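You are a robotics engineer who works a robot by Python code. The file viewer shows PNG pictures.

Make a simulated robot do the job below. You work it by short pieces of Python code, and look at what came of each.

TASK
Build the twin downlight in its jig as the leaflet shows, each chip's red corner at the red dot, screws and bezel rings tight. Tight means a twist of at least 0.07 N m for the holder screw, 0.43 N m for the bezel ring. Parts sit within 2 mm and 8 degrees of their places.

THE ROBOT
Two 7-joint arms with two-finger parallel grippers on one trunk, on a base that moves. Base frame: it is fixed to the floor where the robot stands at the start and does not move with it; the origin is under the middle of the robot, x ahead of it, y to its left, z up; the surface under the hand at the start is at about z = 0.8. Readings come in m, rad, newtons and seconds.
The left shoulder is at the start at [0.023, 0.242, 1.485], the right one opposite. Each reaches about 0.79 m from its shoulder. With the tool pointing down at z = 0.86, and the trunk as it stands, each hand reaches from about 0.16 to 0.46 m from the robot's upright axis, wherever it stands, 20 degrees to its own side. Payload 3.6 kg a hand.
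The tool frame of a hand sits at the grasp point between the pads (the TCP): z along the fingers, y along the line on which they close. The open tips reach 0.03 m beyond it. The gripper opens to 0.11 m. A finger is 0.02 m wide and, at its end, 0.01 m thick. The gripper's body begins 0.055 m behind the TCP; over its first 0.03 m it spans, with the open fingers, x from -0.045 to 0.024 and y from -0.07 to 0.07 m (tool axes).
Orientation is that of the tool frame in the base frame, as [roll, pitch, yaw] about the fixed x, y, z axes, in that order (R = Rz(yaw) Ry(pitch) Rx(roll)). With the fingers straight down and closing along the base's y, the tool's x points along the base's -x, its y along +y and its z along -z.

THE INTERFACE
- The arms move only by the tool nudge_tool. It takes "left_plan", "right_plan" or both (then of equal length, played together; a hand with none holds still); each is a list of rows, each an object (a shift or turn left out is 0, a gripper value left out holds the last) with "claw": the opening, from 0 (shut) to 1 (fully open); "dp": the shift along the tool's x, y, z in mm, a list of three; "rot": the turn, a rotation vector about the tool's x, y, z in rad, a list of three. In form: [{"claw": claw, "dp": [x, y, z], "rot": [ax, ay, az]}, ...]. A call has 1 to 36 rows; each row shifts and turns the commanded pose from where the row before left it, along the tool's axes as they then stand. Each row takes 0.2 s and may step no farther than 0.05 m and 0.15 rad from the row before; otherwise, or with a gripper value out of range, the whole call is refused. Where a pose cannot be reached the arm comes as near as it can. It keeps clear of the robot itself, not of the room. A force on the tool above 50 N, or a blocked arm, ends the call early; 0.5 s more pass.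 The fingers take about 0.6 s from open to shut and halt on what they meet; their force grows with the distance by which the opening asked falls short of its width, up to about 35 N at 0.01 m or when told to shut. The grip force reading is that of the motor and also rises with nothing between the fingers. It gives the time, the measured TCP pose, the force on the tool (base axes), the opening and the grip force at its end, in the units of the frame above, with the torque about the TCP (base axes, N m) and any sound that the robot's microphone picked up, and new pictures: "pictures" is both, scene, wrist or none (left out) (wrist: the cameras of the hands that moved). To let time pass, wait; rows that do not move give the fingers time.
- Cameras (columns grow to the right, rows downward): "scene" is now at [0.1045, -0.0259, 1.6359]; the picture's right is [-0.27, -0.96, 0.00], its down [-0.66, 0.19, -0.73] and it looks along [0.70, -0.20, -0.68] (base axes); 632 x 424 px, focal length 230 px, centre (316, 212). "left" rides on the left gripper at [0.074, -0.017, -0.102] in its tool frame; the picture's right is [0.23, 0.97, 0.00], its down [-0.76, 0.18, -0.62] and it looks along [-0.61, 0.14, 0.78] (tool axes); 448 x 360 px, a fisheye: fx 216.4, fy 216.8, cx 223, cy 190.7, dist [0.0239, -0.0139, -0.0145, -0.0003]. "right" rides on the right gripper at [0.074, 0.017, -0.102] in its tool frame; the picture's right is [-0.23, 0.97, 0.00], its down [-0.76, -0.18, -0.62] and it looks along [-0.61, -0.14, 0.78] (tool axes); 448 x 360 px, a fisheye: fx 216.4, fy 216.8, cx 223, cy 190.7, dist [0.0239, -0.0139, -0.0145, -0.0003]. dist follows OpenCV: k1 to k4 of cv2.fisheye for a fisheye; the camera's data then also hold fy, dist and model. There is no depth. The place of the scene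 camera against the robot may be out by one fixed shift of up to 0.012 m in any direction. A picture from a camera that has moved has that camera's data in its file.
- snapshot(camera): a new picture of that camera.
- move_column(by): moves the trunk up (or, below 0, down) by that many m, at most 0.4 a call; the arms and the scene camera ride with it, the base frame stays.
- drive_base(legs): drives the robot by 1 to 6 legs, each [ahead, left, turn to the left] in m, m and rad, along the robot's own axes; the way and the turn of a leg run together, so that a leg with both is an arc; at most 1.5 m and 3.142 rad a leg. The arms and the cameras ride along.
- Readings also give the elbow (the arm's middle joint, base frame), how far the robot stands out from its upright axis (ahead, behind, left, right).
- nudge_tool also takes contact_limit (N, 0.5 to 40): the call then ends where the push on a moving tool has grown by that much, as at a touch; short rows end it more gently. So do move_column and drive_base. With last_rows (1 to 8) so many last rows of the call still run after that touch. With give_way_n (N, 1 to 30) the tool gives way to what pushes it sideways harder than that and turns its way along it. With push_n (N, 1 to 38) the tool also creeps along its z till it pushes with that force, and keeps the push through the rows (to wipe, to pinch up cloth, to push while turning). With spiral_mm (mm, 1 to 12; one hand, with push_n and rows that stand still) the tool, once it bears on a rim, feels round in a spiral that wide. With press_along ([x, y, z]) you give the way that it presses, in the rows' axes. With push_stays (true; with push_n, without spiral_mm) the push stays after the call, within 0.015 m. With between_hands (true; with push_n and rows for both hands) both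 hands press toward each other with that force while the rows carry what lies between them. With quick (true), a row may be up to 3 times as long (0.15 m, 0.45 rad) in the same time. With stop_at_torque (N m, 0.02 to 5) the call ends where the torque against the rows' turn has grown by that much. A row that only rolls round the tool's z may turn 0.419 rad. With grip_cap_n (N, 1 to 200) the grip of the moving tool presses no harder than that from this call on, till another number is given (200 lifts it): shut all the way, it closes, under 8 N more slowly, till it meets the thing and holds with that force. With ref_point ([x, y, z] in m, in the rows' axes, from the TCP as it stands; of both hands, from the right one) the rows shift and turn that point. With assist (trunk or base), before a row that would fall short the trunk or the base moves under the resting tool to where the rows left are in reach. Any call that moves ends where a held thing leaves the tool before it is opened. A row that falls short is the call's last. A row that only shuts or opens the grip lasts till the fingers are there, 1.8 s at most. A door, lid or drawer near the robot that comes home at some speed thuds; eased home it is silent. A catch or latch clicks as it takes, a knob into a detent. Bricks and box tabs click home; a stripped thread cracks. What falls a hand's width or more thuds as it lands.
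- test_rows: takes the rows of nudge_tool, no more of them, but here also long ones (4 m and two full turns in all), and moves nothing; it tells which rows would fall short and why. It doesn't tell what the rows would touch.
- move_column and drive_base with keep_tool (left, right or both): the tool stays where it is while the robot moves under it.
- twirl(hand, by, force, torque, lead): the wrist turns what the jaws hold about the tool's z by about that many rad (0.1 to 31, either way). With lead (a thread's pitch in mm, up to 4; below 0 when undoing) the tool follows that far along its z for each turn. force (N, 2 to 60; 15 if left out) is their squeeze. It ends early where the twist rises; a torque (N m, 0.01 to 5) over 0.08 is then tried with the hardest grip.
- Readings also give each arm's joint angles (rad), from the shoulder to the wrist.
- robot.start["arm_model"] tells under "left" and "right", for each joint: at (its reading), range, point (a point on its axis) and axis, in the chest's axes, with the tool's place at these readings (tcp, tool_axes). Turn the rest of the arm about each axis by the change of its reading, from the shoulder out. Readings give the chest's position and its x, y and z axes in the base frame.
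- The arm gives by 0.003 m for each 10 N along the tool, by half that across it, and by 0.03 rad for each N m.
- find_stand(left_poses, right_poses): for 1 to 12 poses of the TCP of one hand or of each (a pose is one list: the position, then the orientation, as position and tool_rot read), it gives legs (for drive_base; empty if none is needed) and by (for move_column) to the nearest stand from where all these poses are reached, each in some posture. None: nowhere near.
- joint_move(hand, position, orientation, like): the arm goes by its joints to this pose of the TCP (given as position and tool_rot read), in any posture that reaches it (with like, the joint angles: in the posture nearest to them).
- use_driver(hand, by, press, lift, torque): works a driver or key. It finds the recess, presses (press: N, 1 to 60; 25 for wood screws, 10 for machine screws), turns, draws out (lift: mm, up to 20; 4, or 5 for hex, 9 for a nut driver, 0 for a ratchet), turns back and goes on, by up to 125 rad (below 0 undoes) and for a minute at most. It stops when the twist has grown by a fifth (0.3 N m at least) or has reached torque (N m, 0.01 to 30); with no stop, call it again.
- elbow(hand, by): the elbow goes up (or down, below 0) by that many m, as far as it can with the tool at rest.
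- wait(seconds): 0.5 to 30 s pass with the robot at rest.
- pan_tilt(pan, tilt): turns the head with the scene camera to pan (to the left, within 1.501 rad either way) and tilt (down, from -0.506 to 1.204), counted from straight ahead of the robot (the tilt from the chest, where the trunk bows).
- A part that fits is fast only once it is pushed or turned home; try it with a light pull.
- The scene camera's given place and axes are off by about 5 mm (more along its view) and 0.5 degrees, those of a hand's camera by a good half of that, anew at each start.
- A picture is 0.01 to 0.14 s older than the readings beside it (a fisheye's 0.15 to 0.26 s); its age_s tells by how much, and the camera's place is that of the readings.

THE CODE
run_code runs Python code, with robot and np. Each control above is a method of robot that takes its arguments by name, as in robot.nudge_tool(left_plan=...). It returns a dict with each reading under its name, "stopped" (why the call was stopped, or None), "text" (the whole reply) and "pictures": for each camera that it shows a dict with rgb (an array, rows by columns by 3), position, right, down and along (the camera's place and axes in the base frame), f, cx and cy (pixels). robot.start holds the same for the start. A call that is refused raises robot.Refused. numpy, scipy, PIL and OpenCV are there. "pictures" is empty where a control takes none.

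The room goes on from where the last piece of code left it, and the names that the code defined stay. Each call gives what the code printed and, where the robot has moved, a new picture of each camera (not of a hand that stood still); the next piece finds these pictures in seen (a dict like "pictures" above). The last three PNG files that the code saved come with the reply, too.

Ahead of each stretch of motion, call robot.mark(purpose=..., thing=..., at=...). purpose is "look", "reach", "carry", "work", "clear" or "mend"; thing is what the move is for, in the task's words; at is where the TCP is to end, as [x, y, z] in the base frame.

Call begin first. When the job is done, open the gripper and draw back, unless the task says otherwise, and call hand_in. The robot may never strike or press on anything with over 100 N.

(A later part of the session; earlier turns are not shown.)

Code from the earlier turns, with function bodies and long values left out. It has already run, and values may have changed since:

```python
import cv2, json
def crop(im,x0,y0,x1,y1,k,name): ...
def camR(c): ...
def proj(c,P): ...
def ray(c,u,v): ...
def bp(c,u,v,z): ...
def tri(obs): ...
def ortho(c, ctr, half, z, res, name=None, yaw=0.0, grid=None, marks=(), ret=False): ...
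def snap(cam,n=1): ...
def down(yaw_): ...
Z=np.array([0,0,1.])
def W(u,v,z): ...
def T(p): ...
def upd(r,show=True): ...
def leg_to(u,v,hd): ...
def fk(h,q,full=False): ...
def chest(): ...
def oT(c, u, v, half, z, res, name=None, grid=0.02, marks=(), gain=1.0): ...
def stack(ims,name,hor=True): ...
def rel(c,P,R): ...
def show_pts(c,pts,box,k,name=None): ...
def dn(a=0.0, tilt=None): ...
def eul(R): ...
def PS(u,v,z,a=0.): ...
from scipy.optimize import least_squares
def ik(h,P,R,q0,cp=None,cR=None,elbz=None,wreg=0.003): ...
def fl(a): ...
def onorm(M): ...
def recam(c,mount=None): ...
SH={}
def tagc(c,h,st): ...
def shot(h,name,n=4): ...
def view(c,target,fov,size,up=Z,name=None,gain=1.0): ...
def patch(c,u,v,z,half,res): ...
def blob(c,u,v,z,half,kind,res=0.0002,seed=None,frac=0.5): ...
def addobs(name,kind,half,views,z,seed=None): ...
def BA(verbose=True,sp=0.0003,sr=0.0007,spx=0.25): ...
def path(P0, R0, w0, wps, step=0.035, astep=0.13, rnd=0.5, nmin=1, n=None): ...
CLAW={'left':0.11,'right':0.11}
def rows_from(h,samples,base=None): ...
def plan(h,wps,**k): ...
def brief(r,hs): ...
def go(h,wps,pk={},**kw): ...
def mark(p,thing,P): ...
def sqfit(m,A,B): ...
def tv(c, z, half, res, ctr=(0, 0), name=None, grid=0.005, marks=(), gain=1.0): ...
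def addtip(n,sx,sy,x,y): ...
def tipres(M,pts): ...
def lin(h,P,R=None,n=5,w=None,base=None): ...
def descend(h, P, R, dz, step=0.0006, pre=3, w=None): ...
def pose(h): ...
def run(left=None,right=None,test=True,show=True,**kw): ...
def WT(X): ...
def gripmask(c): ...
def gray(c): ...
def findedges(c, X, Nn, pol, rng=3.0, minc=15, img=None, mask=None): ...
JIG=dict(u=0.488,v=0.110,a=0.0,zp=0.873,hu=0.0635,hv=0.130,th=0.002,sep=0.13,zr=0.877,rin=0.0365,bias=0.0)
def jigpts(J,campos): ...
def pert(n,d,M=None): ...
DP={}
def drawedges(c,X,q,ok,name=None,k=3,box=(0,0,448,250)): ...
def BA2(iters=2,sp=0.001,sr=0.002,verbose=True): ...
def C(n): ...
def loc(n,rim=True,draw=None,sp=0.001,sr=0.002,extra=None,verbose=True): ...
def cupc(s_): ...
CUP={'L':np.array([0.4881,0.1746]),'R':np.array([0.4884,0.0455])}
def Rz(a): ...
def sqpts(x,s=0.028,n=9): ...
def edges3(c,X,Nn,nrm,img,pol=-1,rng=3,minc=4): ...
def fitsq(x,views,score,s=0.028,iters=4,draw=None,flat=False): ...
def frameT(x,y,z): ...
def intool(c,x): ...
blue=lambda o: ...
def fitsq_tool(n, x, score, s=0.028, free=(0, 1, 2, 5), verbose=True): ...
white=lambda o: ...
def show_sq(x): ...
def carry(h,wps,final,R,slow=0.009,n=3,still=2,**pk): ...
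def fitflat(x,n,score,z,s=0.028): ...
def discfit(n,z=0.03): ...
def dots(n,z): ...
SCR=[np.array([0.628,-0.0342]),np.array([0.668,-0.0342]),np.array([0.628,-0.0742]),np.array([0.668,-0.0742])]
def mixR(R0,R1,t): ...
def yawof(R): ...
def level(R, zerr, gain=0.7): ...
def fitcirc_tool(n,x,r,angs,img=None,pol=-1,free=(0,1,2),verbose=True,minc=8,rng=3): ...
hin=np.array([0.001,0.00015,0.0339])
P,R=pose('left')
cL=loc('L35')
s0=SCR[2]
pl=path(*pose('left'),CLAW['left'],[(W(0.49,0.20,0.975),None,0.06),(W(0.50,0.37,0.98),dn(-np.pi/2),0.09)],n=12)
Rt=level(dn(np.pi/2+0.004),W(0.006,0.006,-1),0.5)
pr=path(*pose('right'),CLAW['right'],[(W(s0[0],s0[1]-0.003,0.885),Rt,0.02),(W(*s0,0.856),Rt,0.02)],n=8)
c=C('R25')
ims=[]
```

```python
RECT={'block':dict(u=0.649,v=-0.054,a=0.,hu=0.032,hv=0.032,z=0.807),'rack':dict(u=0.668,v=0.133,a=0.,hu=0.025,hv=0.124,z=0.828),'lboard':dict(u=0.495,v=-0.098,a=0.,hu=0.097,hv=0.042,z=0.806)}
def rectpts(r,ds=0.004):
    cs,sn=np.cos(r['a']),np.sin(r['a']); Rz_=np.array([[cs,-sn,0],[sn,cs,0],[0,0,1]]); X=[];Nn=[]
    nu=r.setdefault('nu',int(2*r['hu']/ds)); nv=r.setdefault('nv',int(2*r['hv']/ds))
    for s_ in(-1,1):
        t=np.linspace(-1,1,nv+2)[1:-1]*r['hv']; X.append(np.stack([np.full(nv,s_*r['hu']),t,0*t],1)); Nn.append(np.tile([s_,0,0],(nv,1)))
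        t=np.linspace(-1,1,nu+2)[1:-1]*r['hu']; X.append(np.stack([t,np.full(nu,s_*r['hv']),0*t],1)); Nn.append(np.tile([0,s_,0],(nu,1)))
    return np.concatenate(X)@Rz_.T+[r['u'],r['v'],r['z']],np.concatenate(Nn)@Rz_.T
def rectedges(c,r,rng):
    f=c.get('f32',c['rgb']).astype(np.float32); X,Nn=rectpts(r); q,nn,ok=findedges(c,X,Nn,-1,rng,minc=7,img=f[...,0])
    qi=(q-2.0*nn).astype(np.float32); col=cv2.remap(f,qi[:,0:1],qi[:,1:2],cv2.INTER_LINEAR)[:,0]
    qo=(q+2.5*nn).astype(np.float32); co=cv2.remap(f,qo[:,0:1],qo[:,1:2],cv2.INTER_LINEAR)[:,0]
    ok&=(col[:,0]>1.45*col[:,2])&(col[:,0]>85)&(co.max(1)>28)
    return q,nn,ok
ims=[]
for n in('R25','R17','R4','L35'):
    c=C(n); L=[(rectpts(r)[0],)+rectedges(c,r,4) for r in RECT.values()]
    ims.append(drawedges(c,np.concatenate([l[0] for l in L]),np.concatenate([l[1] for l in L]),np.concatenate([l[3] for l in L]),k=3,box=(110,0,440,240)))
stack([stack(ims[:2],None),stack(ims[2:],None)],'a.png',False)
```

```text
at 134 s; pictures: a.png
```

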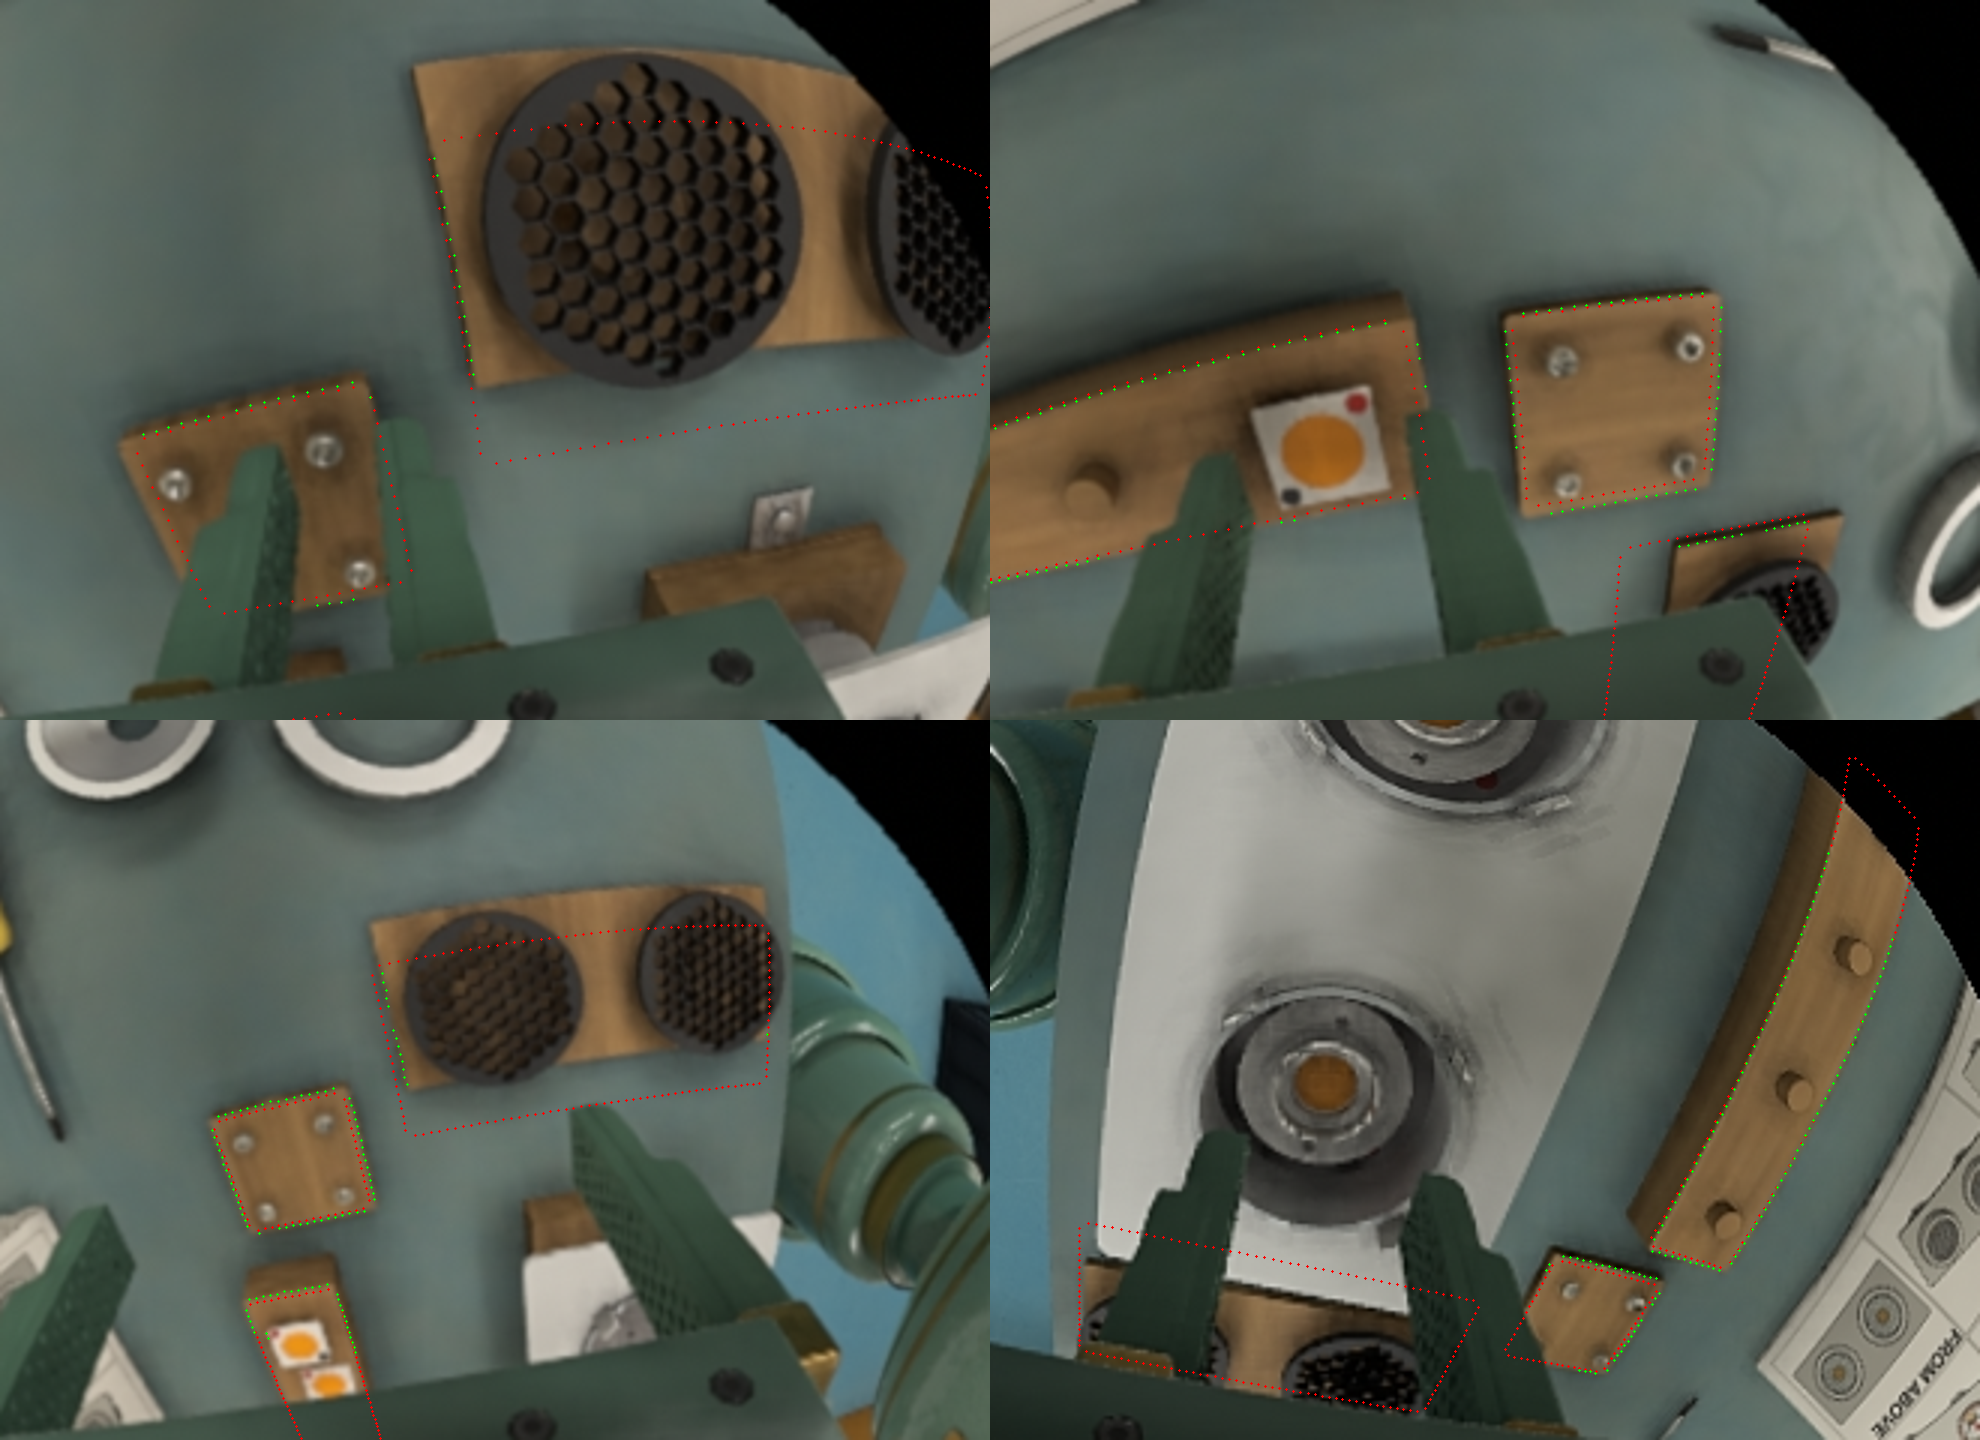

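```python
RECT['lboard']['v']=-0.1215; RECT['block']['hu']=0.033; RECT['block']['hv']=0.033
RK=['u','v','a','hu','hv','z']
def viewobs(n,d,rng,rim=True,rects=True):
    c=pert(n,d); cp_=T(c['position']); X,Nn,pol,kind=jigpts(JIG,cp_); q,nn,ok=findedges(c,X,Nn,pol,rng,minc=10)
    if not rim: ok&=kind==0
    f=c.get('f32',c['rgb']).astype(np.float32); qi=(q+2.0*nn*pol).astype(np.float32); col=cv2.remap(f,qi[:,0:1],qi[:,1:2],cv2.INTER_LINEAR)[:,0]
    ok&=(col.max(1)-col.min(1)<0.2*col.max(1))&(col.max(1)>70)
    O={'jig':(X[ok],q[ok],nn[ok],pol[ok,0])}
    if rects:
        for k,r in RECT.items(): q,nn,ok=rectedges(c,r,rng); O[k]=(ok,q[ok],nn[ok])
    return O
def viewres(n,d,O,RC,RP=None):
    c=pert(n,d); X,q,nn,pol=O['jig']; e=[((proj(c,WT(X))-q)*nn).sum(1)-pol*JIG['bias']*100]
    for k,r in RC.items():
        if k in O: ok,q,nn=O[k]; e.append(((proj(c,WT((RP[k] if RP else rectpts(r)[0])[ok]))-q)*nn).sum(1)+0.1)
    e=np.concatenate(e)/0.45; return e/(1+(e/1.5)**2)**0.25
def BA3(views,iters=3):
    x=np.concatenate([[r[k] for k in RK] for r in RECT.values()]+[DP.get(n,np.zeros(6)) for n in views]); o=6*len(RECT)
    getR=lambda x:{k:dict(r,**dict(zip(RK,x[6*i:6*i+6]))) for i,(k,r) in enumerate(RECT.items())}
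    for it in range(iters):
        RECT.update(getR(x)); O={n:viewobs(n,x[o+6*j:o+6*j+6],7 if it==0 else 2.5,rim=not SH[n].get('norim')) for j,n in enumerate(views)}
        def f(x):
            RC=getR(x); RP={k:rectpts(r)[0] for k,r in RC.items()}
            return np.concatenate([viewres(n,x[o+6*j:o+6*j+6],O[n],RC,RP) for j,n in enumerate(views)]+[x[o:]/np.tile([.0012]*3+[.003]*3,len(views))])
        s_=least_squares(f,x,x_scale=1e-3,max_nfev=10); x=s_.x
    sd=np.sqrt(np.diag(np.linalg.inv(s_.jac.T@s_.jac))); RECT.update(getR(x))
    for i,(k,r) in enumerate(RECT.items()): print(k,{a:round(float(r[a]),4) for a in RK},np.round(sd[6*i:6*i+6]*1e3,2))
    for j,n in enumerate(views): DP[n]=x[o+6*j:o+6*j+6]; print(n,np.round(DP[n]*1e3,1),np.round(sd[o+6*j:o+6*j+3]*1e3,2),{k:len(v[1]) for k,v in O[n].items()})
BA3(['L2','L4','L14','L17','L19','L35','R3','R4','R5','R7','R8','R17','R18','R20','R23','R24','R25'])
stack([stack([oT(C(n),0.65,-0.054,0.03,0.8135,0.00015,grid=0.01) for n in ns],None) for ns in (('R17','R18','R25','R4'),('L17','L19','L35','L33'))],'a.png',False)
```

```text
block {'u': 0.6486, 'v': -0.0536, 'a': 0.0034, 'hu': 0.0339, 'hv': 0.034, 'z': 0.8072} [0.13 0.14 1.69 0.05 0.06 0.18]
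rack {'u': 0.6678, 'v': 0.131, 'a': 0.0035, 'hu': 0.0247, 'hv': 0.1248, 'z': 0.8287} [0.12 0.1  0.58 0.03 0.1  0.16]
lboard {'u': 0.4943, 'v': -0.1191, 'a': 0.0051, 'hu': 0.0944, 'hv': 0.0396, 'z': 0.8051} [0.16 0.16 1.02 0.14 0.06 0.19]
L2 [-0.5 -0.1  0.5 -0.4 -5.3  1.5] [0.46 0.36 0.32] {'jig': 214, 'block': 58, 'rack': 130, 'lboard': 44}
L4 [ 0.6  0.3 -0.9 -2.3 -1.6  1.2] [0.19 0.21 0.22] {'jig': 111, 'block': 0, 'rack': 118, 'lboard': 0}
L14 [-1.1 -0.5 -2.8 -1.  -2.5  3.5] [0.11 0.1  0.14] {'jig': 103, 'block': 0, 'rack': 110, 'lboard': 0}
L17 [-0.4 -0.6  0.3  0.8 -0.9  1.2] [0.07 0.06 0.09] {'jig': 77, 'block': 17, 'rack': 75, 'lboard': 0}
L19 [-0.2 -0.2 -3.3 -0.2 -3.9  3.6] [0.09 0.1  0.11] {'jig': 122, 'block': 41, 'rack': 97, 'lboard': 15}
L35 [ 1.1  0.5 -0.3 -1.7 -2.3  3.9] [0.11 0.12 0.12] {'jig': 129, 'block': 36, 'rack': 105, 'lboard': 12}
R3 [-1.3 -1.1  0.5  2.  -3.6  2.8] [0.66 0.61 0.53] {'jig': 139, 'block': 64, 'rack': 122, 'lboard': 76}
R4 [ 0.8  0.9  0.1  1.6 -2.7  1.1] [0.41 0.47 0.37] {'jig': 12, 'block': 63, 'rack': 30, 'lboard': 82}
R5 [-0.4 -0.2 -2.8  0.1  1.2  2.8] [0.11 0.14 0.17] {'jig': 59, 'block': 17, 'rack': 49, 'lboard': 0}
R7 [ 0.2 -1.2 -0.4 -2.4 -2.7  2.2] [0.12 0.14 0.11] {'jig': 138, 'block': 11, 'rack': 99, 'lboard': 0}
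R8 [ 1.4  0.5 -0.5 -1.   2.5  2.3] [0.12 0.31 0.19] {'jig': 0, 'block': 18, 'rack': 103, 'lboard': 11}
R17 [ 0.2 -0.2 -1.5  2.3  1.5  0.8] [0.2  0.18 0.22] {'jig': 0, 'block': 57, 'rack': 122, 'lboard': 28}
R18 [ 0.4 -0.  -0.5  2.9  0.6  1.1] [0.19 0.18 0.22] {'jig': 0, 'block': 57, 'rack': 115, 'lboard': 23}
R20 [-1.5 -1.6 -0.7  1.9 -0.1  1. ] [0.05 0.08 0.09] {'jig': 153, 'block': 0, 'rack': 0, 'lboard': 29}
R23 [ 1.6 -0.7 -1.   2.7 -1.   6.2] [0.11 0.11 0.11] {'jig': 202, 'block': 0, 'rack': 6, 'lboard': 35}
R24 [-1.3  0.9 -0.6 -0.2 -1.6  2.9] [0.29 0.39 0.46] {'jig': 2, 'block': 15, 'rack': 0, 'lboard': 76}
R25 [-2.4  0.1 -1.2 -1.7 -1.4  2.6] [0.18 0.24 0.23] {'jig': 11, 'block': 30, 'rack': 0, 'lboard': 57}
at 134 s; pictures: a.png
```

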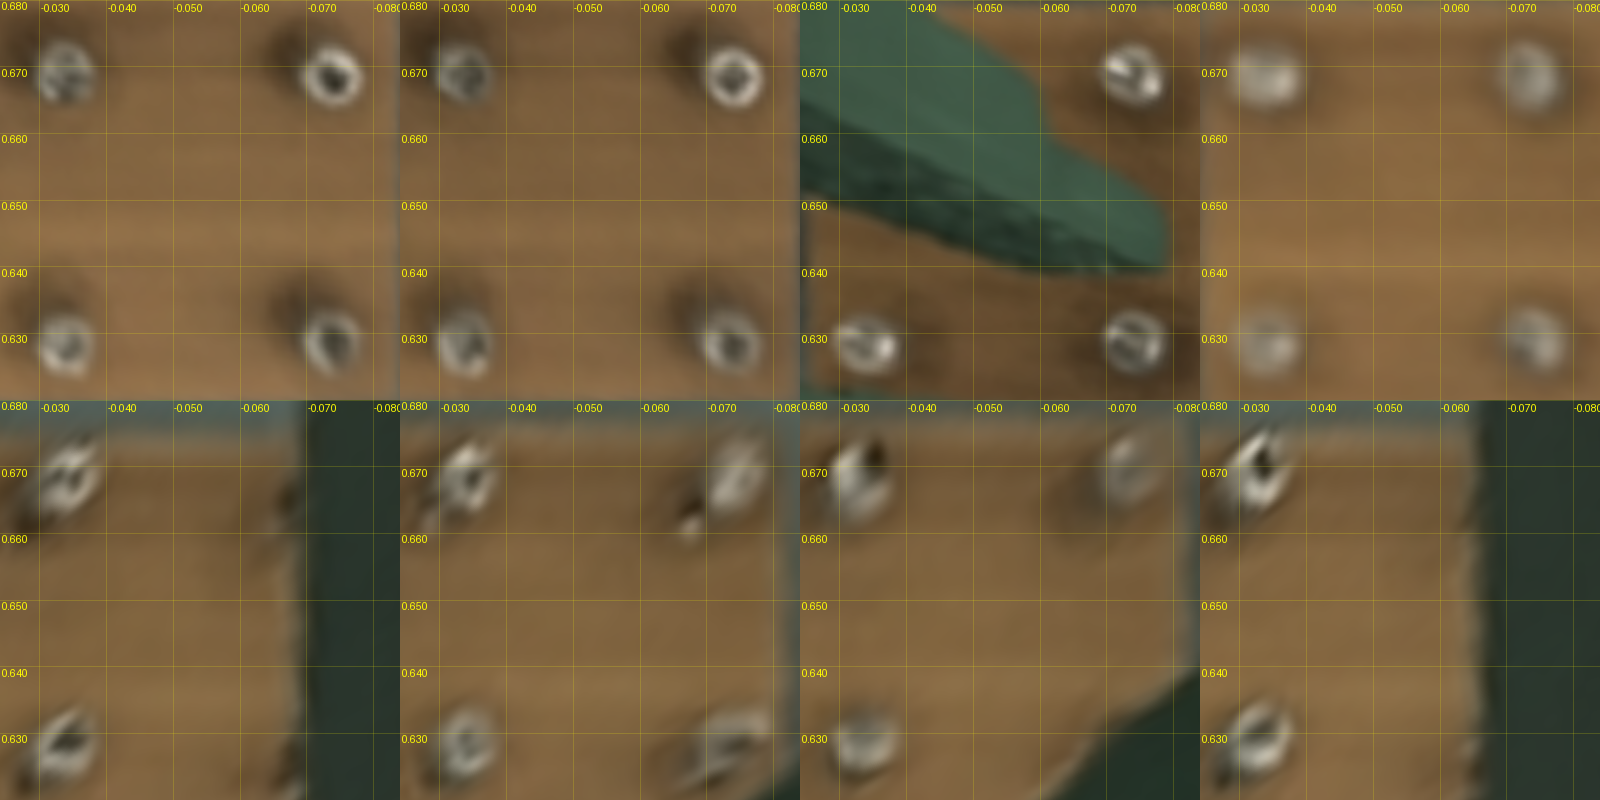

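```python
def loc(n,rim=True,verbose=True,rects=True):
    d=np.zeros(6); RP={k:rectpts(r)[0] for k,r in RECT.items()}
    for it in range(4):
        O=viewobs(n,d,[6,4,2,2][it],rim,rects)
        s_=least_squares(lambda d:np.concatenate([viewres(n,d,O,RECT,RP),d/np.array([.0012]*3+[.003]*3)]),d,x_scale=1e-3); d=s_.x
    DP[n]=d; c=C(n); sd=np.sqrt(np.diag(np.linalg.inv(s_.jac.T@s_.jac)))
    if verbose: print(n,'true TCP',np.round(T(c['P']),4),'+-',np.round(sd[:3]*1e3,2),'corr',np.round(d*1e3,1),'zaxis',np.round(T(c['R'][:,2]),4),'a %.4f'%yawof(c['R']),{k:len(v[1]) for k,v in O.items()},'res %.2f'%(0.45*1.5*np.median(abs(s_.fun[:-6]))))
    return c
SCR=[np.array([0.6286,-0.0737]),np.array([0.6286,-0.0337]),np.array([0.6686,-0.0735]),np.array([0.6686,-0.0335])]
c=loc('R25'); s0=SCR[0]
P,R=pose('right'); e=W(s0[0],s0[1]-0.002,0.8112)-(c['P']+c['R']@[0,0,0.031]); print(T(e))
r=run(right=rows_from('right',lin('right',P+e-W(0.0007,0,0),R,4,w=0.015))+[{},{},{}])
shot('right','R26',8); c=loc('R26')
print('screw in tool',np.round(c['R'].T@(W(*s0,0.8112)-c['P'])*1e3,2))
tv(c,0.0285,(0.025,0.025),0.00007,gain=1.4,name='a.png')
```

```text
R25 true TCP [ 0.6252 -0.0747  0.8544] +- [0.09 0.14 0.15] corr [-2.3  0.1 -1.2 -1.8 -0.5  2.6] zaxis [ 0.0041  0.0042 -1.    ] a 1.5652 {'jig': 9, 'block': 30, 'rack': 0, 'lboard': 57} res 0.18
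[ 0.00322864 -0.00112187 -0.01220718]
t 135.1 stopped: None
  right T [ 0.6295 -0.076   0.8434] a 1.562 zaxis [ 0.002  0.004 -1.   ] F [ 0.2 -0.2  0.2] M [ 0.01  0.02 -0.03] w 0.0155 g 0.0 
     q [1.054, 0.604, -1.48, 1.653, 1.534, -1.62, 0.014] elb [ 0.48 -0.31  1.11]
  >> left_mean force : [-0.12, -0.37, -0.08]
  >> right_mean force : [0.09, 0.2, -0.32]
  >> right joints allow a turn about the tool's z of : [2.967, -2.967]
   cmd [ 0.6305 -0.0753  0.8438] meas-cmd mm [-1.  -0.7 -0.4]
R26 true TCP [ 0.6289 -0.0757  0.8431] +- [0.08 0.13 0.14] corr [-0.6  0.3 -0.3  2.2  0.6  4. ] zaxis [ 0.001   0.0062 -1.    ] a 1.5656 {'jig': 5, 'block': 19, 'rack': 0, 'lboard': 53} res 0.20
screw in tool [-1.78  0.34 31.94]
at 135 s; pictures: scene, right, a.png
```

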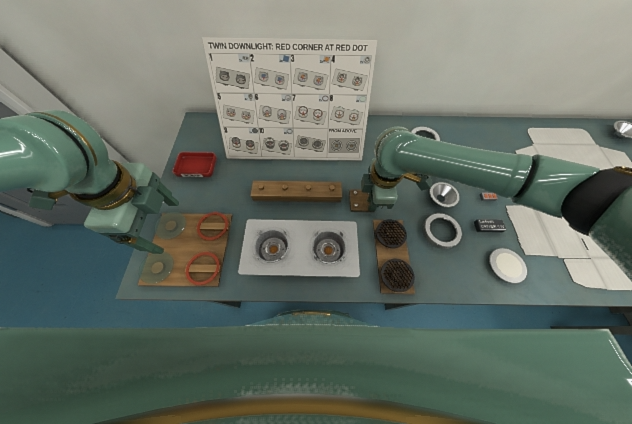

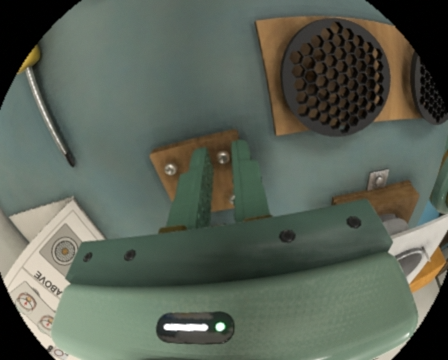

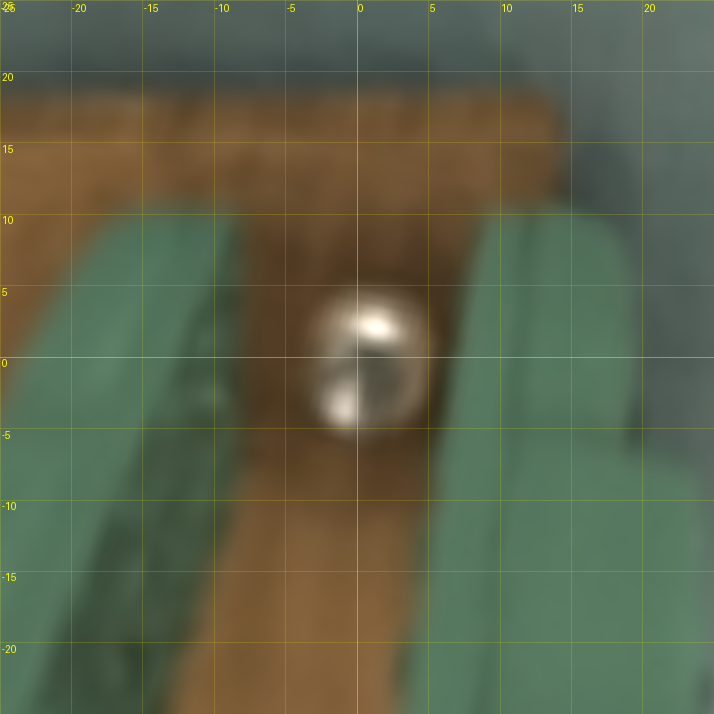

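```python
P,R=pose('right')
r=run(right=[{'dp':[0,0,1.6]},{},{'claw':0.0},{}],grip_cap_n=18,test=False)
shot('right','R27',8); c=loc('R27'); sin_=c['R'].T@(W(*s0,0.8112)-c['P']); print('screw in tool',np.round(sin_*1e3,2))
assert 0.004<r['right_gripper_width']<0.01
P,R=pose('right')
mark('carry','holder screw 1',W(CUP['L'][0],CUP['L'][1]+0.02,0.885))
r=run(right=rows_from('right',lin('right',P+Z*0.012,R,4))+[{'dp':[0,0,-10]},{'dp':[0,0,-8]},{},{}],contact_limit=6)
shot('right','R28',8)
stack([tv(C(n),0.0285,(0.02,0.02),0.00006,gain=1.4) for n in('R27','R28')],'a.png')
```

```text
t 136.8 stopped: None
  right T [ 0.6283 -0.0771  0.8423] a 1.569 zaxis [-0.001  0.004 -1.   ] F [-0.4 -0.2 -0.1] M [0.   0.02 0.  ] w 0.0077 g 26.3 
     q [1.052, 0.604, -1.48, 1.648, 1.532, -1.618, 0.005] elb [ 0.48 -0.31  1.11]
  >> left_mean force : [-0.29, -0.15, 0.1]
  >> right_mean force : [-0.1, -0.04, 0.2]
  >> right joints allow a turn about the tool's z of : [2.967, -2.967]
   cmd [ 0.6305 -0.0753  0.8422] meas-cmd mm [-2.3 -1.8  0.1]
R27 true TCP [ 0.6289 -0.0766  0.8419] +- [0.09 0.13 0.15] corr [ 0.6  0.5 -0.4  1.6 -0.8  1. ] zaxis [ 0.0002  0.0056 -1.    ] a 1.5696 {'jig': 4, 'block': 18, 'rack': 0, 'lboard': 57} res 0.20
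screw in tool [-2.72  0.33 30.68]
t 138.9 stopped: None
  right T [ 0.6278 -0.0763  0.872 ] a 1.567 zaxis [ 0.001  0.004 -1.   ] F [ 0.3  0.6 -1.5] M [-0.01 -0.03  0.01] w 0.0076 g 26.4 
     q [1.105, 0.63, -1.477, 1.721, 1.602, -1.682, 0.063] elb [ 0.48 -0.32  1.12]
  >> left_mean force : [-0.57, -0.3, -0.06]
  >> right_mean force : [-0.16, -0.31, -0.27]
  >> right joints allow a turn about the tool's z of : [2.793, -2.967]
   cmd [ 0.6306 -0.0753  0.8722] meas-cmd mm [-2.8 -1.  -0.2]
at 139 s; pictures: scene, right, a.png
```

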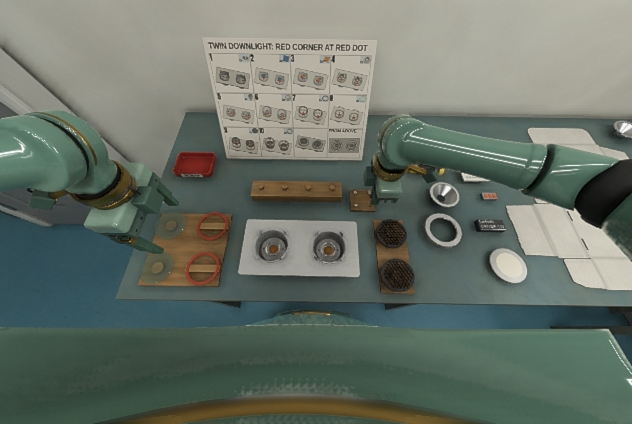

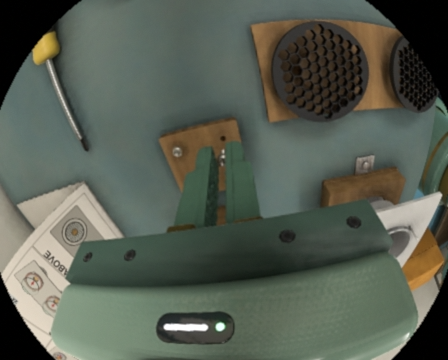

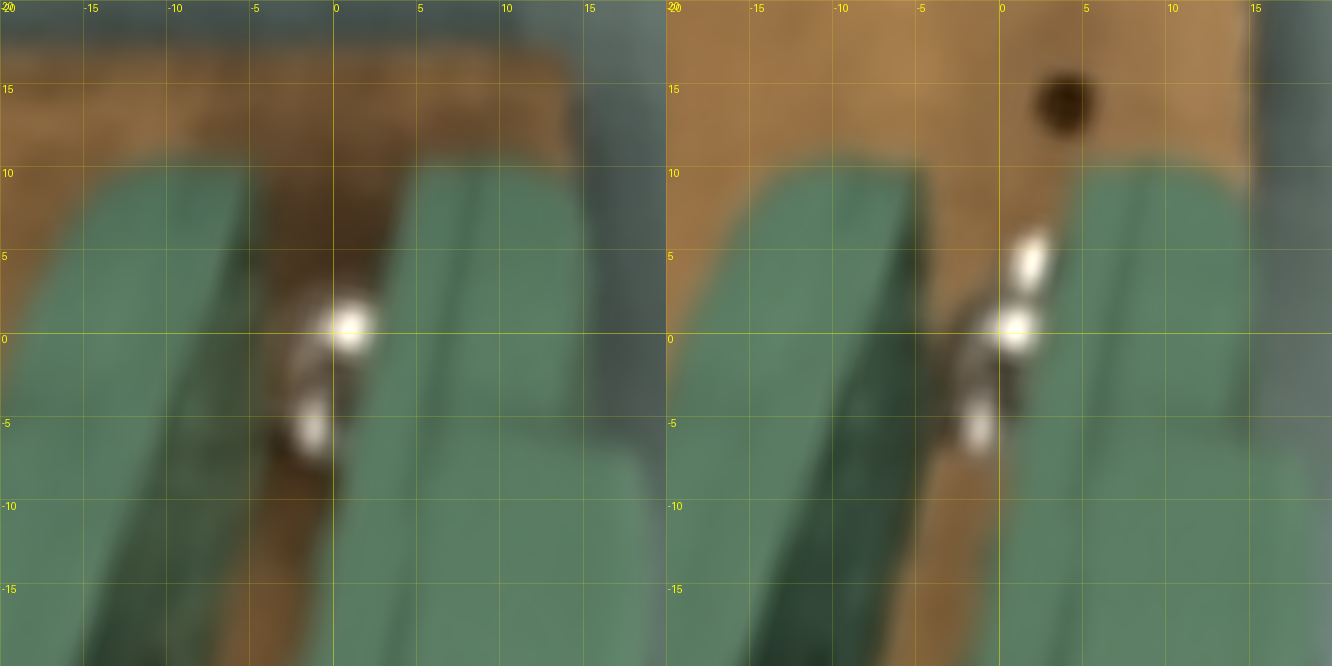

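```python
HOLE={'LL':np.array([0.4881,0.1966]),'LR':np.array([0.4880,0.1526]),'RL':np.array([0.4884,0.0675]),'RR':np.array([0.4884,0.0235])}
stip=np.array([-0.0027,0.0002,0.0417]); hl=HOLE['LL']
P,R=pose('right'); Rs=level(dn(np.pi/2+0.004),W(0.005,0.005,-1),0.8); fin=W(hl[0]+0.001,hl[1]-0.0027,0.893)
r=run(right=carry('right',[(P+W(-0.01,0.01,0.06),None),(W(0.55,0.06,0.955),Rs),(W(hl[0]+0.005,hl[1]-0.012,0.955),Rs),(fin+Z*0.04,Rs)],fin,Rs,slow=0.009,n=3,step=0.035))
shot('right','R29',8); c=loc('R29'); print('tip at',T(c['P']+c['R']@stip),hl)
stack([tv(c,0.0285,(0.02,0.02),0.00006,gain=2.2),oT(c,hl[0],hl[1]-0.01,0.025,0.8478,0.000075,grid=0.01,gain=2.2,marks=[(hl[0],hl[1],0.0022)])],'a.png')
```

```text
t 142.6 stopped: None
  right T [0.4904 0.1939 0.8941] a 1.566 zaxis [ 0.     0.001 -1.   ] F [ 0.6 -0.3  1.3] M [ 0.02 -0.   -0.03] w 0.0076 g 26.4 
     q [1.182, -0.12, -1.71, 1.578, 1.667, -1.819, 0.766] elb [ 0.52 -0.09  1.11]
  >> left_mean force : [-0.05, -0.09, -0.02]
  >> right_mean force : [0.34, 0.29, -0.26]
  >> right joints allow a turn about the tool's z of : [2.269, -3.665]
   cmd [0.4891 0.1939 0.893 ] meas-cmd mm [1.3 0.  1.1]
R29 true TCP [0.4898 0.1931 0.8934] +- [0.05 0.08 0.09] corr [-0.7 -0.8 -0.7 -2.1  1.1  6.2] zaxis [-0.0007 -0.0011 -1.    ] a 1.5718 {'jig': 91, 'block': 0, 'rack': 100, 'lboard': 0} res 0.17
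tip at [0.48953582 0.1957369  0.85168693] [0.4881 0.1966]
at 143 s; pictures: scene, right, a.png
```

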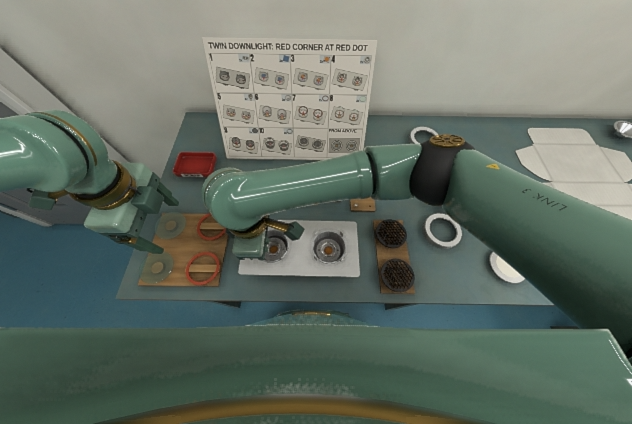

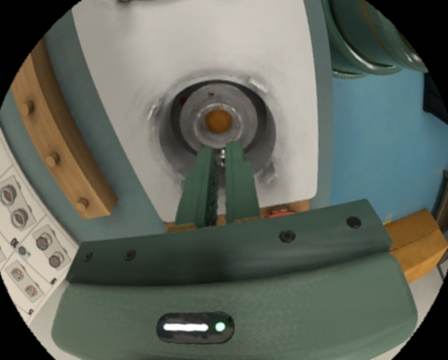

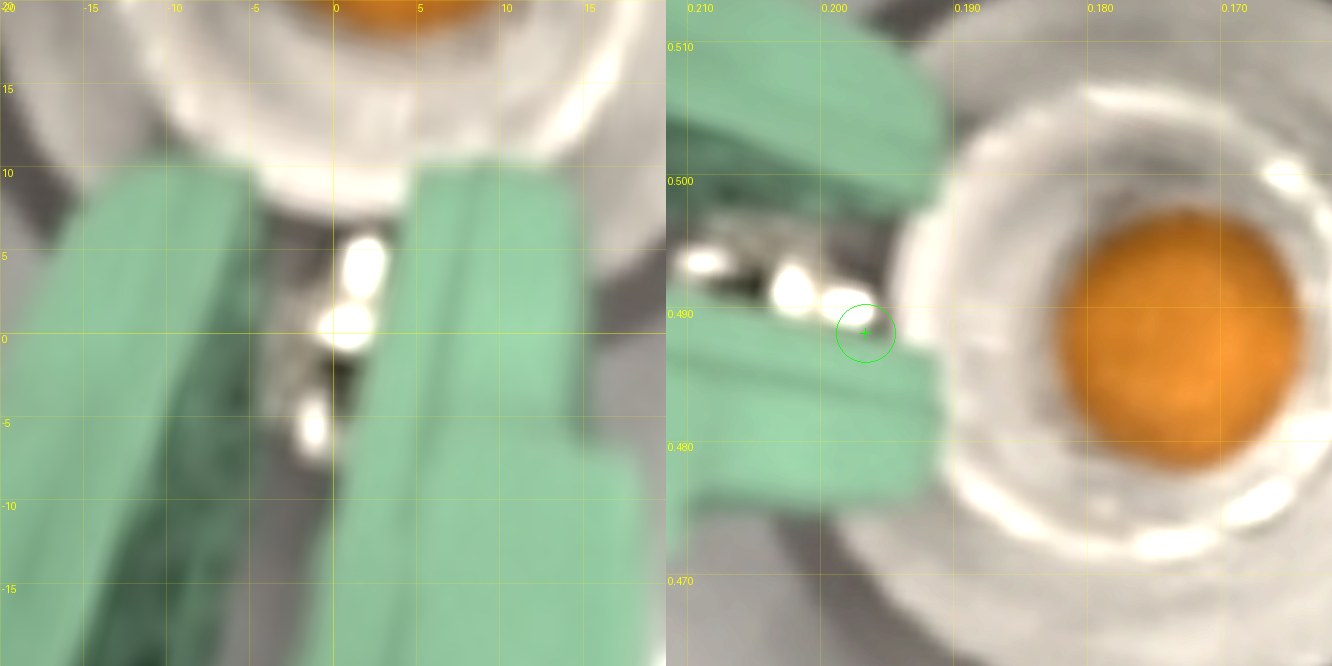

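```python
P,R=pose('right')
rows=rows_from('right',lin('right',P+W(-0.0011,0.0007,-0.0015),R,2))+[{}]+[{'dp':[0,0,0.6]} for _ in range(16)]
r=run(right=rows,contact_limit=2.0)
shot('right','R30',8); c=loc('R30'); print('tip at',T(c['P']+c['R']@stip),hl)
stack([tv(c,0.0285,(0.02,0.02),0.00006,gain=2.2),oT(c,hl[0],hl[1]-0.01,0.025,0.8478,0.000075,grid=0.01,gain=2.2,marks=[(hl[0],hl[1],0.0022)])],'a.png')
```

```text
t 144.3 stopped: stopped in row 6 (right hand): the force on the tool changed by as much as was asked; the commanded pose now lies on the row's line, as far along as the tool got
  right T [0.4903 0.1953 0.8905] a 1.566 zaxis [ 0.     0.001 -1.   ] F [-0.5 -1.1  0.7] M [-0.01 -0.01  0.04] w 0.0076 g 26.0 
     q [1.175, -0.126, -1.714, 1.566, 1.66, -1.812, 0.757] elb [ 0.52 -0.09  1.12]
  >> right joints allow a turn about the tool's z of : [2.269, -3.665]
  >> stopped in row 6 (right hand) : the force on the tool changed by as much as was asked; the commanded pose now lies on the row's line, as far along as the tool got
   cmd [0.488  0.1946 0.8905] meas-cmd mm [ 2.3  0.7 -0. ]
R30 true TCP [0.4898 0.1946 0.8904] +- [0.05 0.08 0.09] corr [-0.5 -0.8 -0.1 -1.6  0.9  7. ] zaxis [-0.0005 -0.0006 -1.    ] a 1.5726 {'jig': 89, 'block': 0, 'rack': 97, 'lboard': 0} res 0.17
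tip at [0.48954215 0.19724083 0.8487169 ] [0.4881 0.1966]
at 144 s; pictures: scene, right, a.png
```

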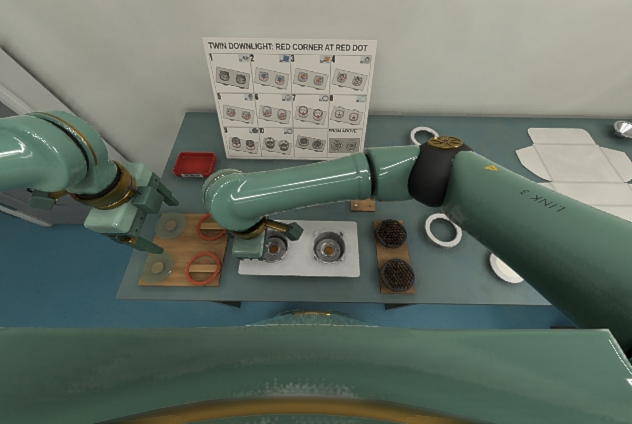

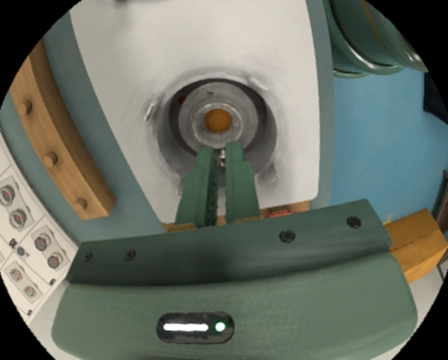

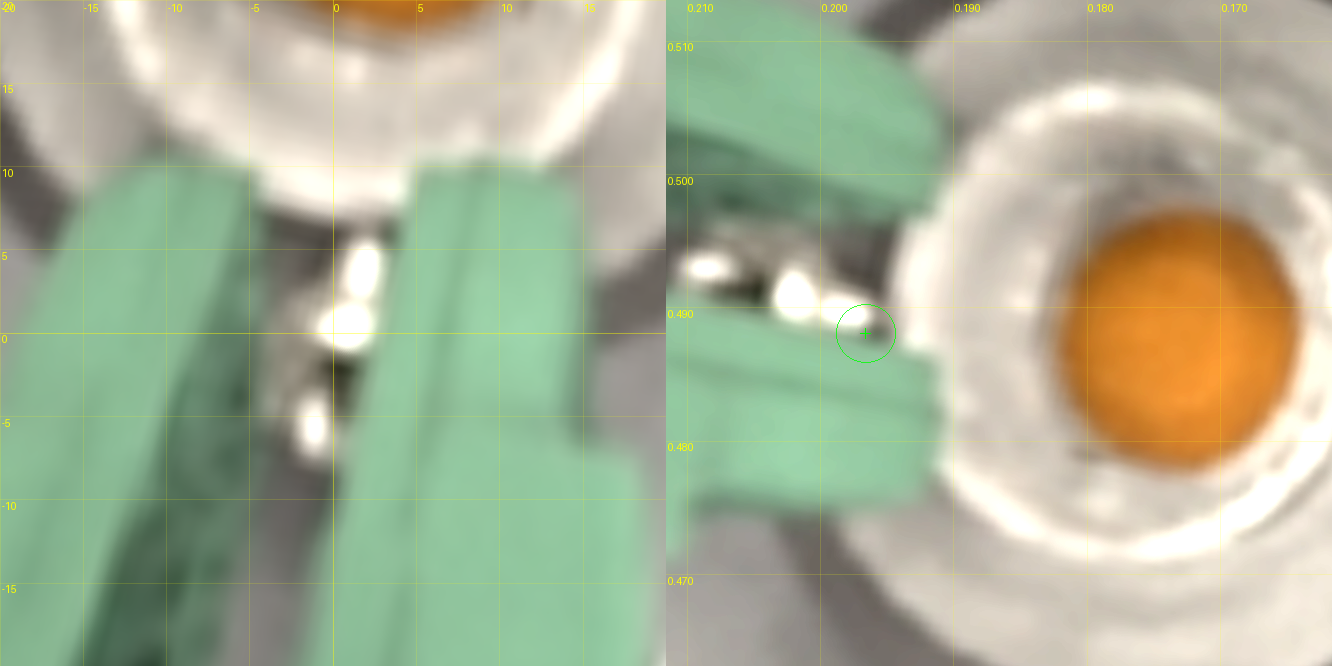

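```python
P,R=pose('right')
rows=rows_from('right',lin('right',P+W(-0.0012,-0.0003,0.0),R,2))+[{},{}]+[{'dp':[0,0,0.6]} for _ in range(14)]
r=run(right=rows,contact_limit=2.5)
stip[2]=0.0426
shot('right','R31',8); c=loc('R31'); print('tip at',T(c['P']+c['R']@stip),hl)
stack([tv(c,0.0285,(0.02,0.02),0.00006,gain=2.2),oT(c,hl[0],hl[1]-0.01,0.025,0.8478,0.000075,grid=0.01,gain=2.2,marks=[(hl[0],hl[1],0.0022)])],'a.png')
```

```text
t 148.1 stopped: stopped in row 16 (right hand): the force on the tool changed by as much as was asked; the commanded pose now lies on the row's line, as far along as the tool got
  right T [0.4871 0.1953 0.8859] a 1.566 zaxis [ 0.     0.001 -1.   ] F [ 0.5 -0.5  1.3] M [-0.02 -0.05 -0.01] w 0.0076 g 26.4 
     q [1.162, -0.127, -1.721, 1.562, 1.642, -1.803, 0.756] elb [ 0.52 -0.09  1.11]
  >> right joints allow a turn about the tool's z of : [2.269, -3.665]
  >> stopped in row 16 (right hand) : the force on the tool changed by as much as was asked; the commanded pose now lies on the row's line, as far along as the tool got
   cmd [0.4868 0.1943 0.8859] meas-cmd mm [ 0.3  1.  -0. ]
R31 true TCP [0.4877 0.1944 0.8849] +- [0.05 0.07 0.09] corr [ 0.6 -0.9 -1.  -1.5  0.4  7.5] zaxis [ 0.     -0.0005 -1.    ] a 1.5731 {'jig': 89, 'block': 0, 'rack': 97, 'lboard': 0} res 0.17
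tip at [0.48750838 0.19707672 0.84234078] [0.4881 0.1966]
at 148 s; pictures: scene, right, a.png
```

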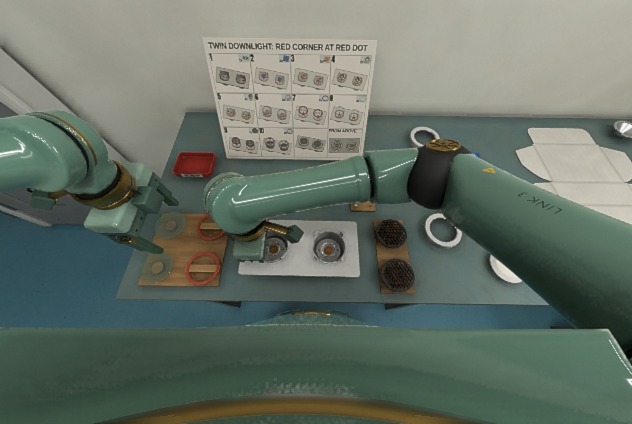

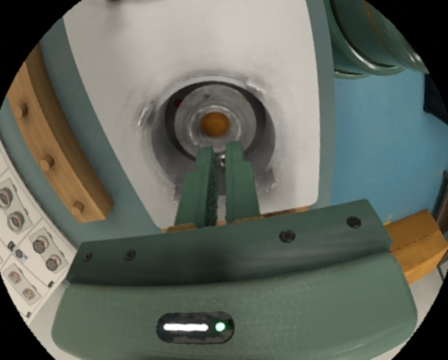

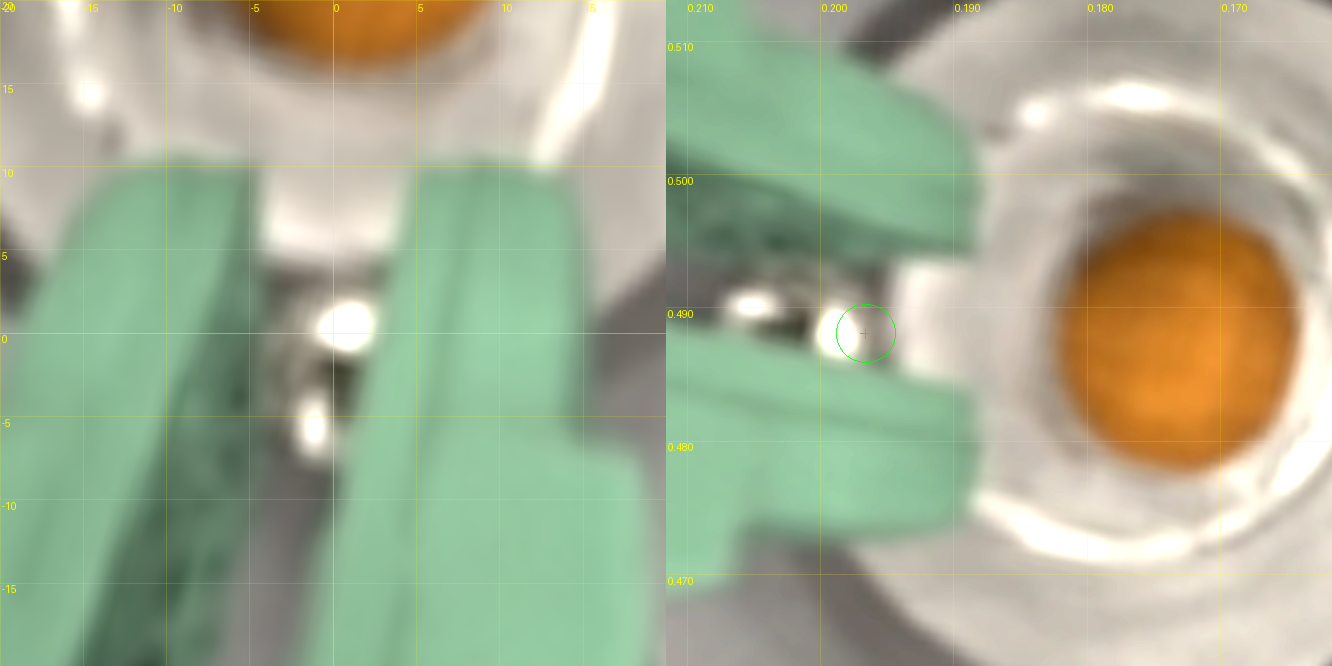

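```python
P,R=pose('right')
mark('clear','holder screw 1',P+Z*0.06)
r=run(right=[{'claw':0.012/0.11},{}]+plan('right',[(P+Z*0.03,None),(P+W(0.005,-0.01,0.06),None)],step=0.02)+[{},{}])
shot('right','R32',8); c=loc('R32')
u,v=CUP['L']; mkh=lambda u,v:[(u,v+.022,.0022),(u,v-.022,.0022),(u,v,0.028)]
stack([oT(c,u,v,0.036,0.8478,0.0001,grid=0.01,gain=1.3,marks=mkh(u,v)),oT(c,u,v,0.036,0.856,0.0001,grid=0.01,gain=1.3,marks=[(u,v+.022,.004)])],'a.png')
```

```text
t 150.1 stopped: None
  right T [0.4939 0.1852 0.9469] a 1.566 zaxis [ 0.002  0.001 -1.   ] F [ 0.   0.2 -0.5] M [0. 0. 0.] w 0.0115 g 0.0 
     q [1.312, -0.093, -1.67, 1.693, 1.82, -1.881, 0.855] elb [ 0.54 -0.1   1.15]
  >> left_mean force : [0.1, -0.12, -0.13]
  >> right_mean force : [-0.12, -0.06, 0.11]
  >> right joints allow a turn about the tool's z of : [2.269, -4.014]
   cmd [0.4918 0.1843 0.9459] meas-cmd mm [2.2 0.9 1. ]
R32 true TCP [0.4931 0.1847 0.9463] +- [0.09 0.13 0.12] corr [-0.8 -0.5 -0.6  1.3  1.3  5.8] zaxis [ 0.0003  0.0023 -1.    ] a 1.5714 {'jig': 116, 'block': 0, 'rack': 121, 'lboard': 0} res 0.16
at 150 s; pictures: scene, right, a.png
```

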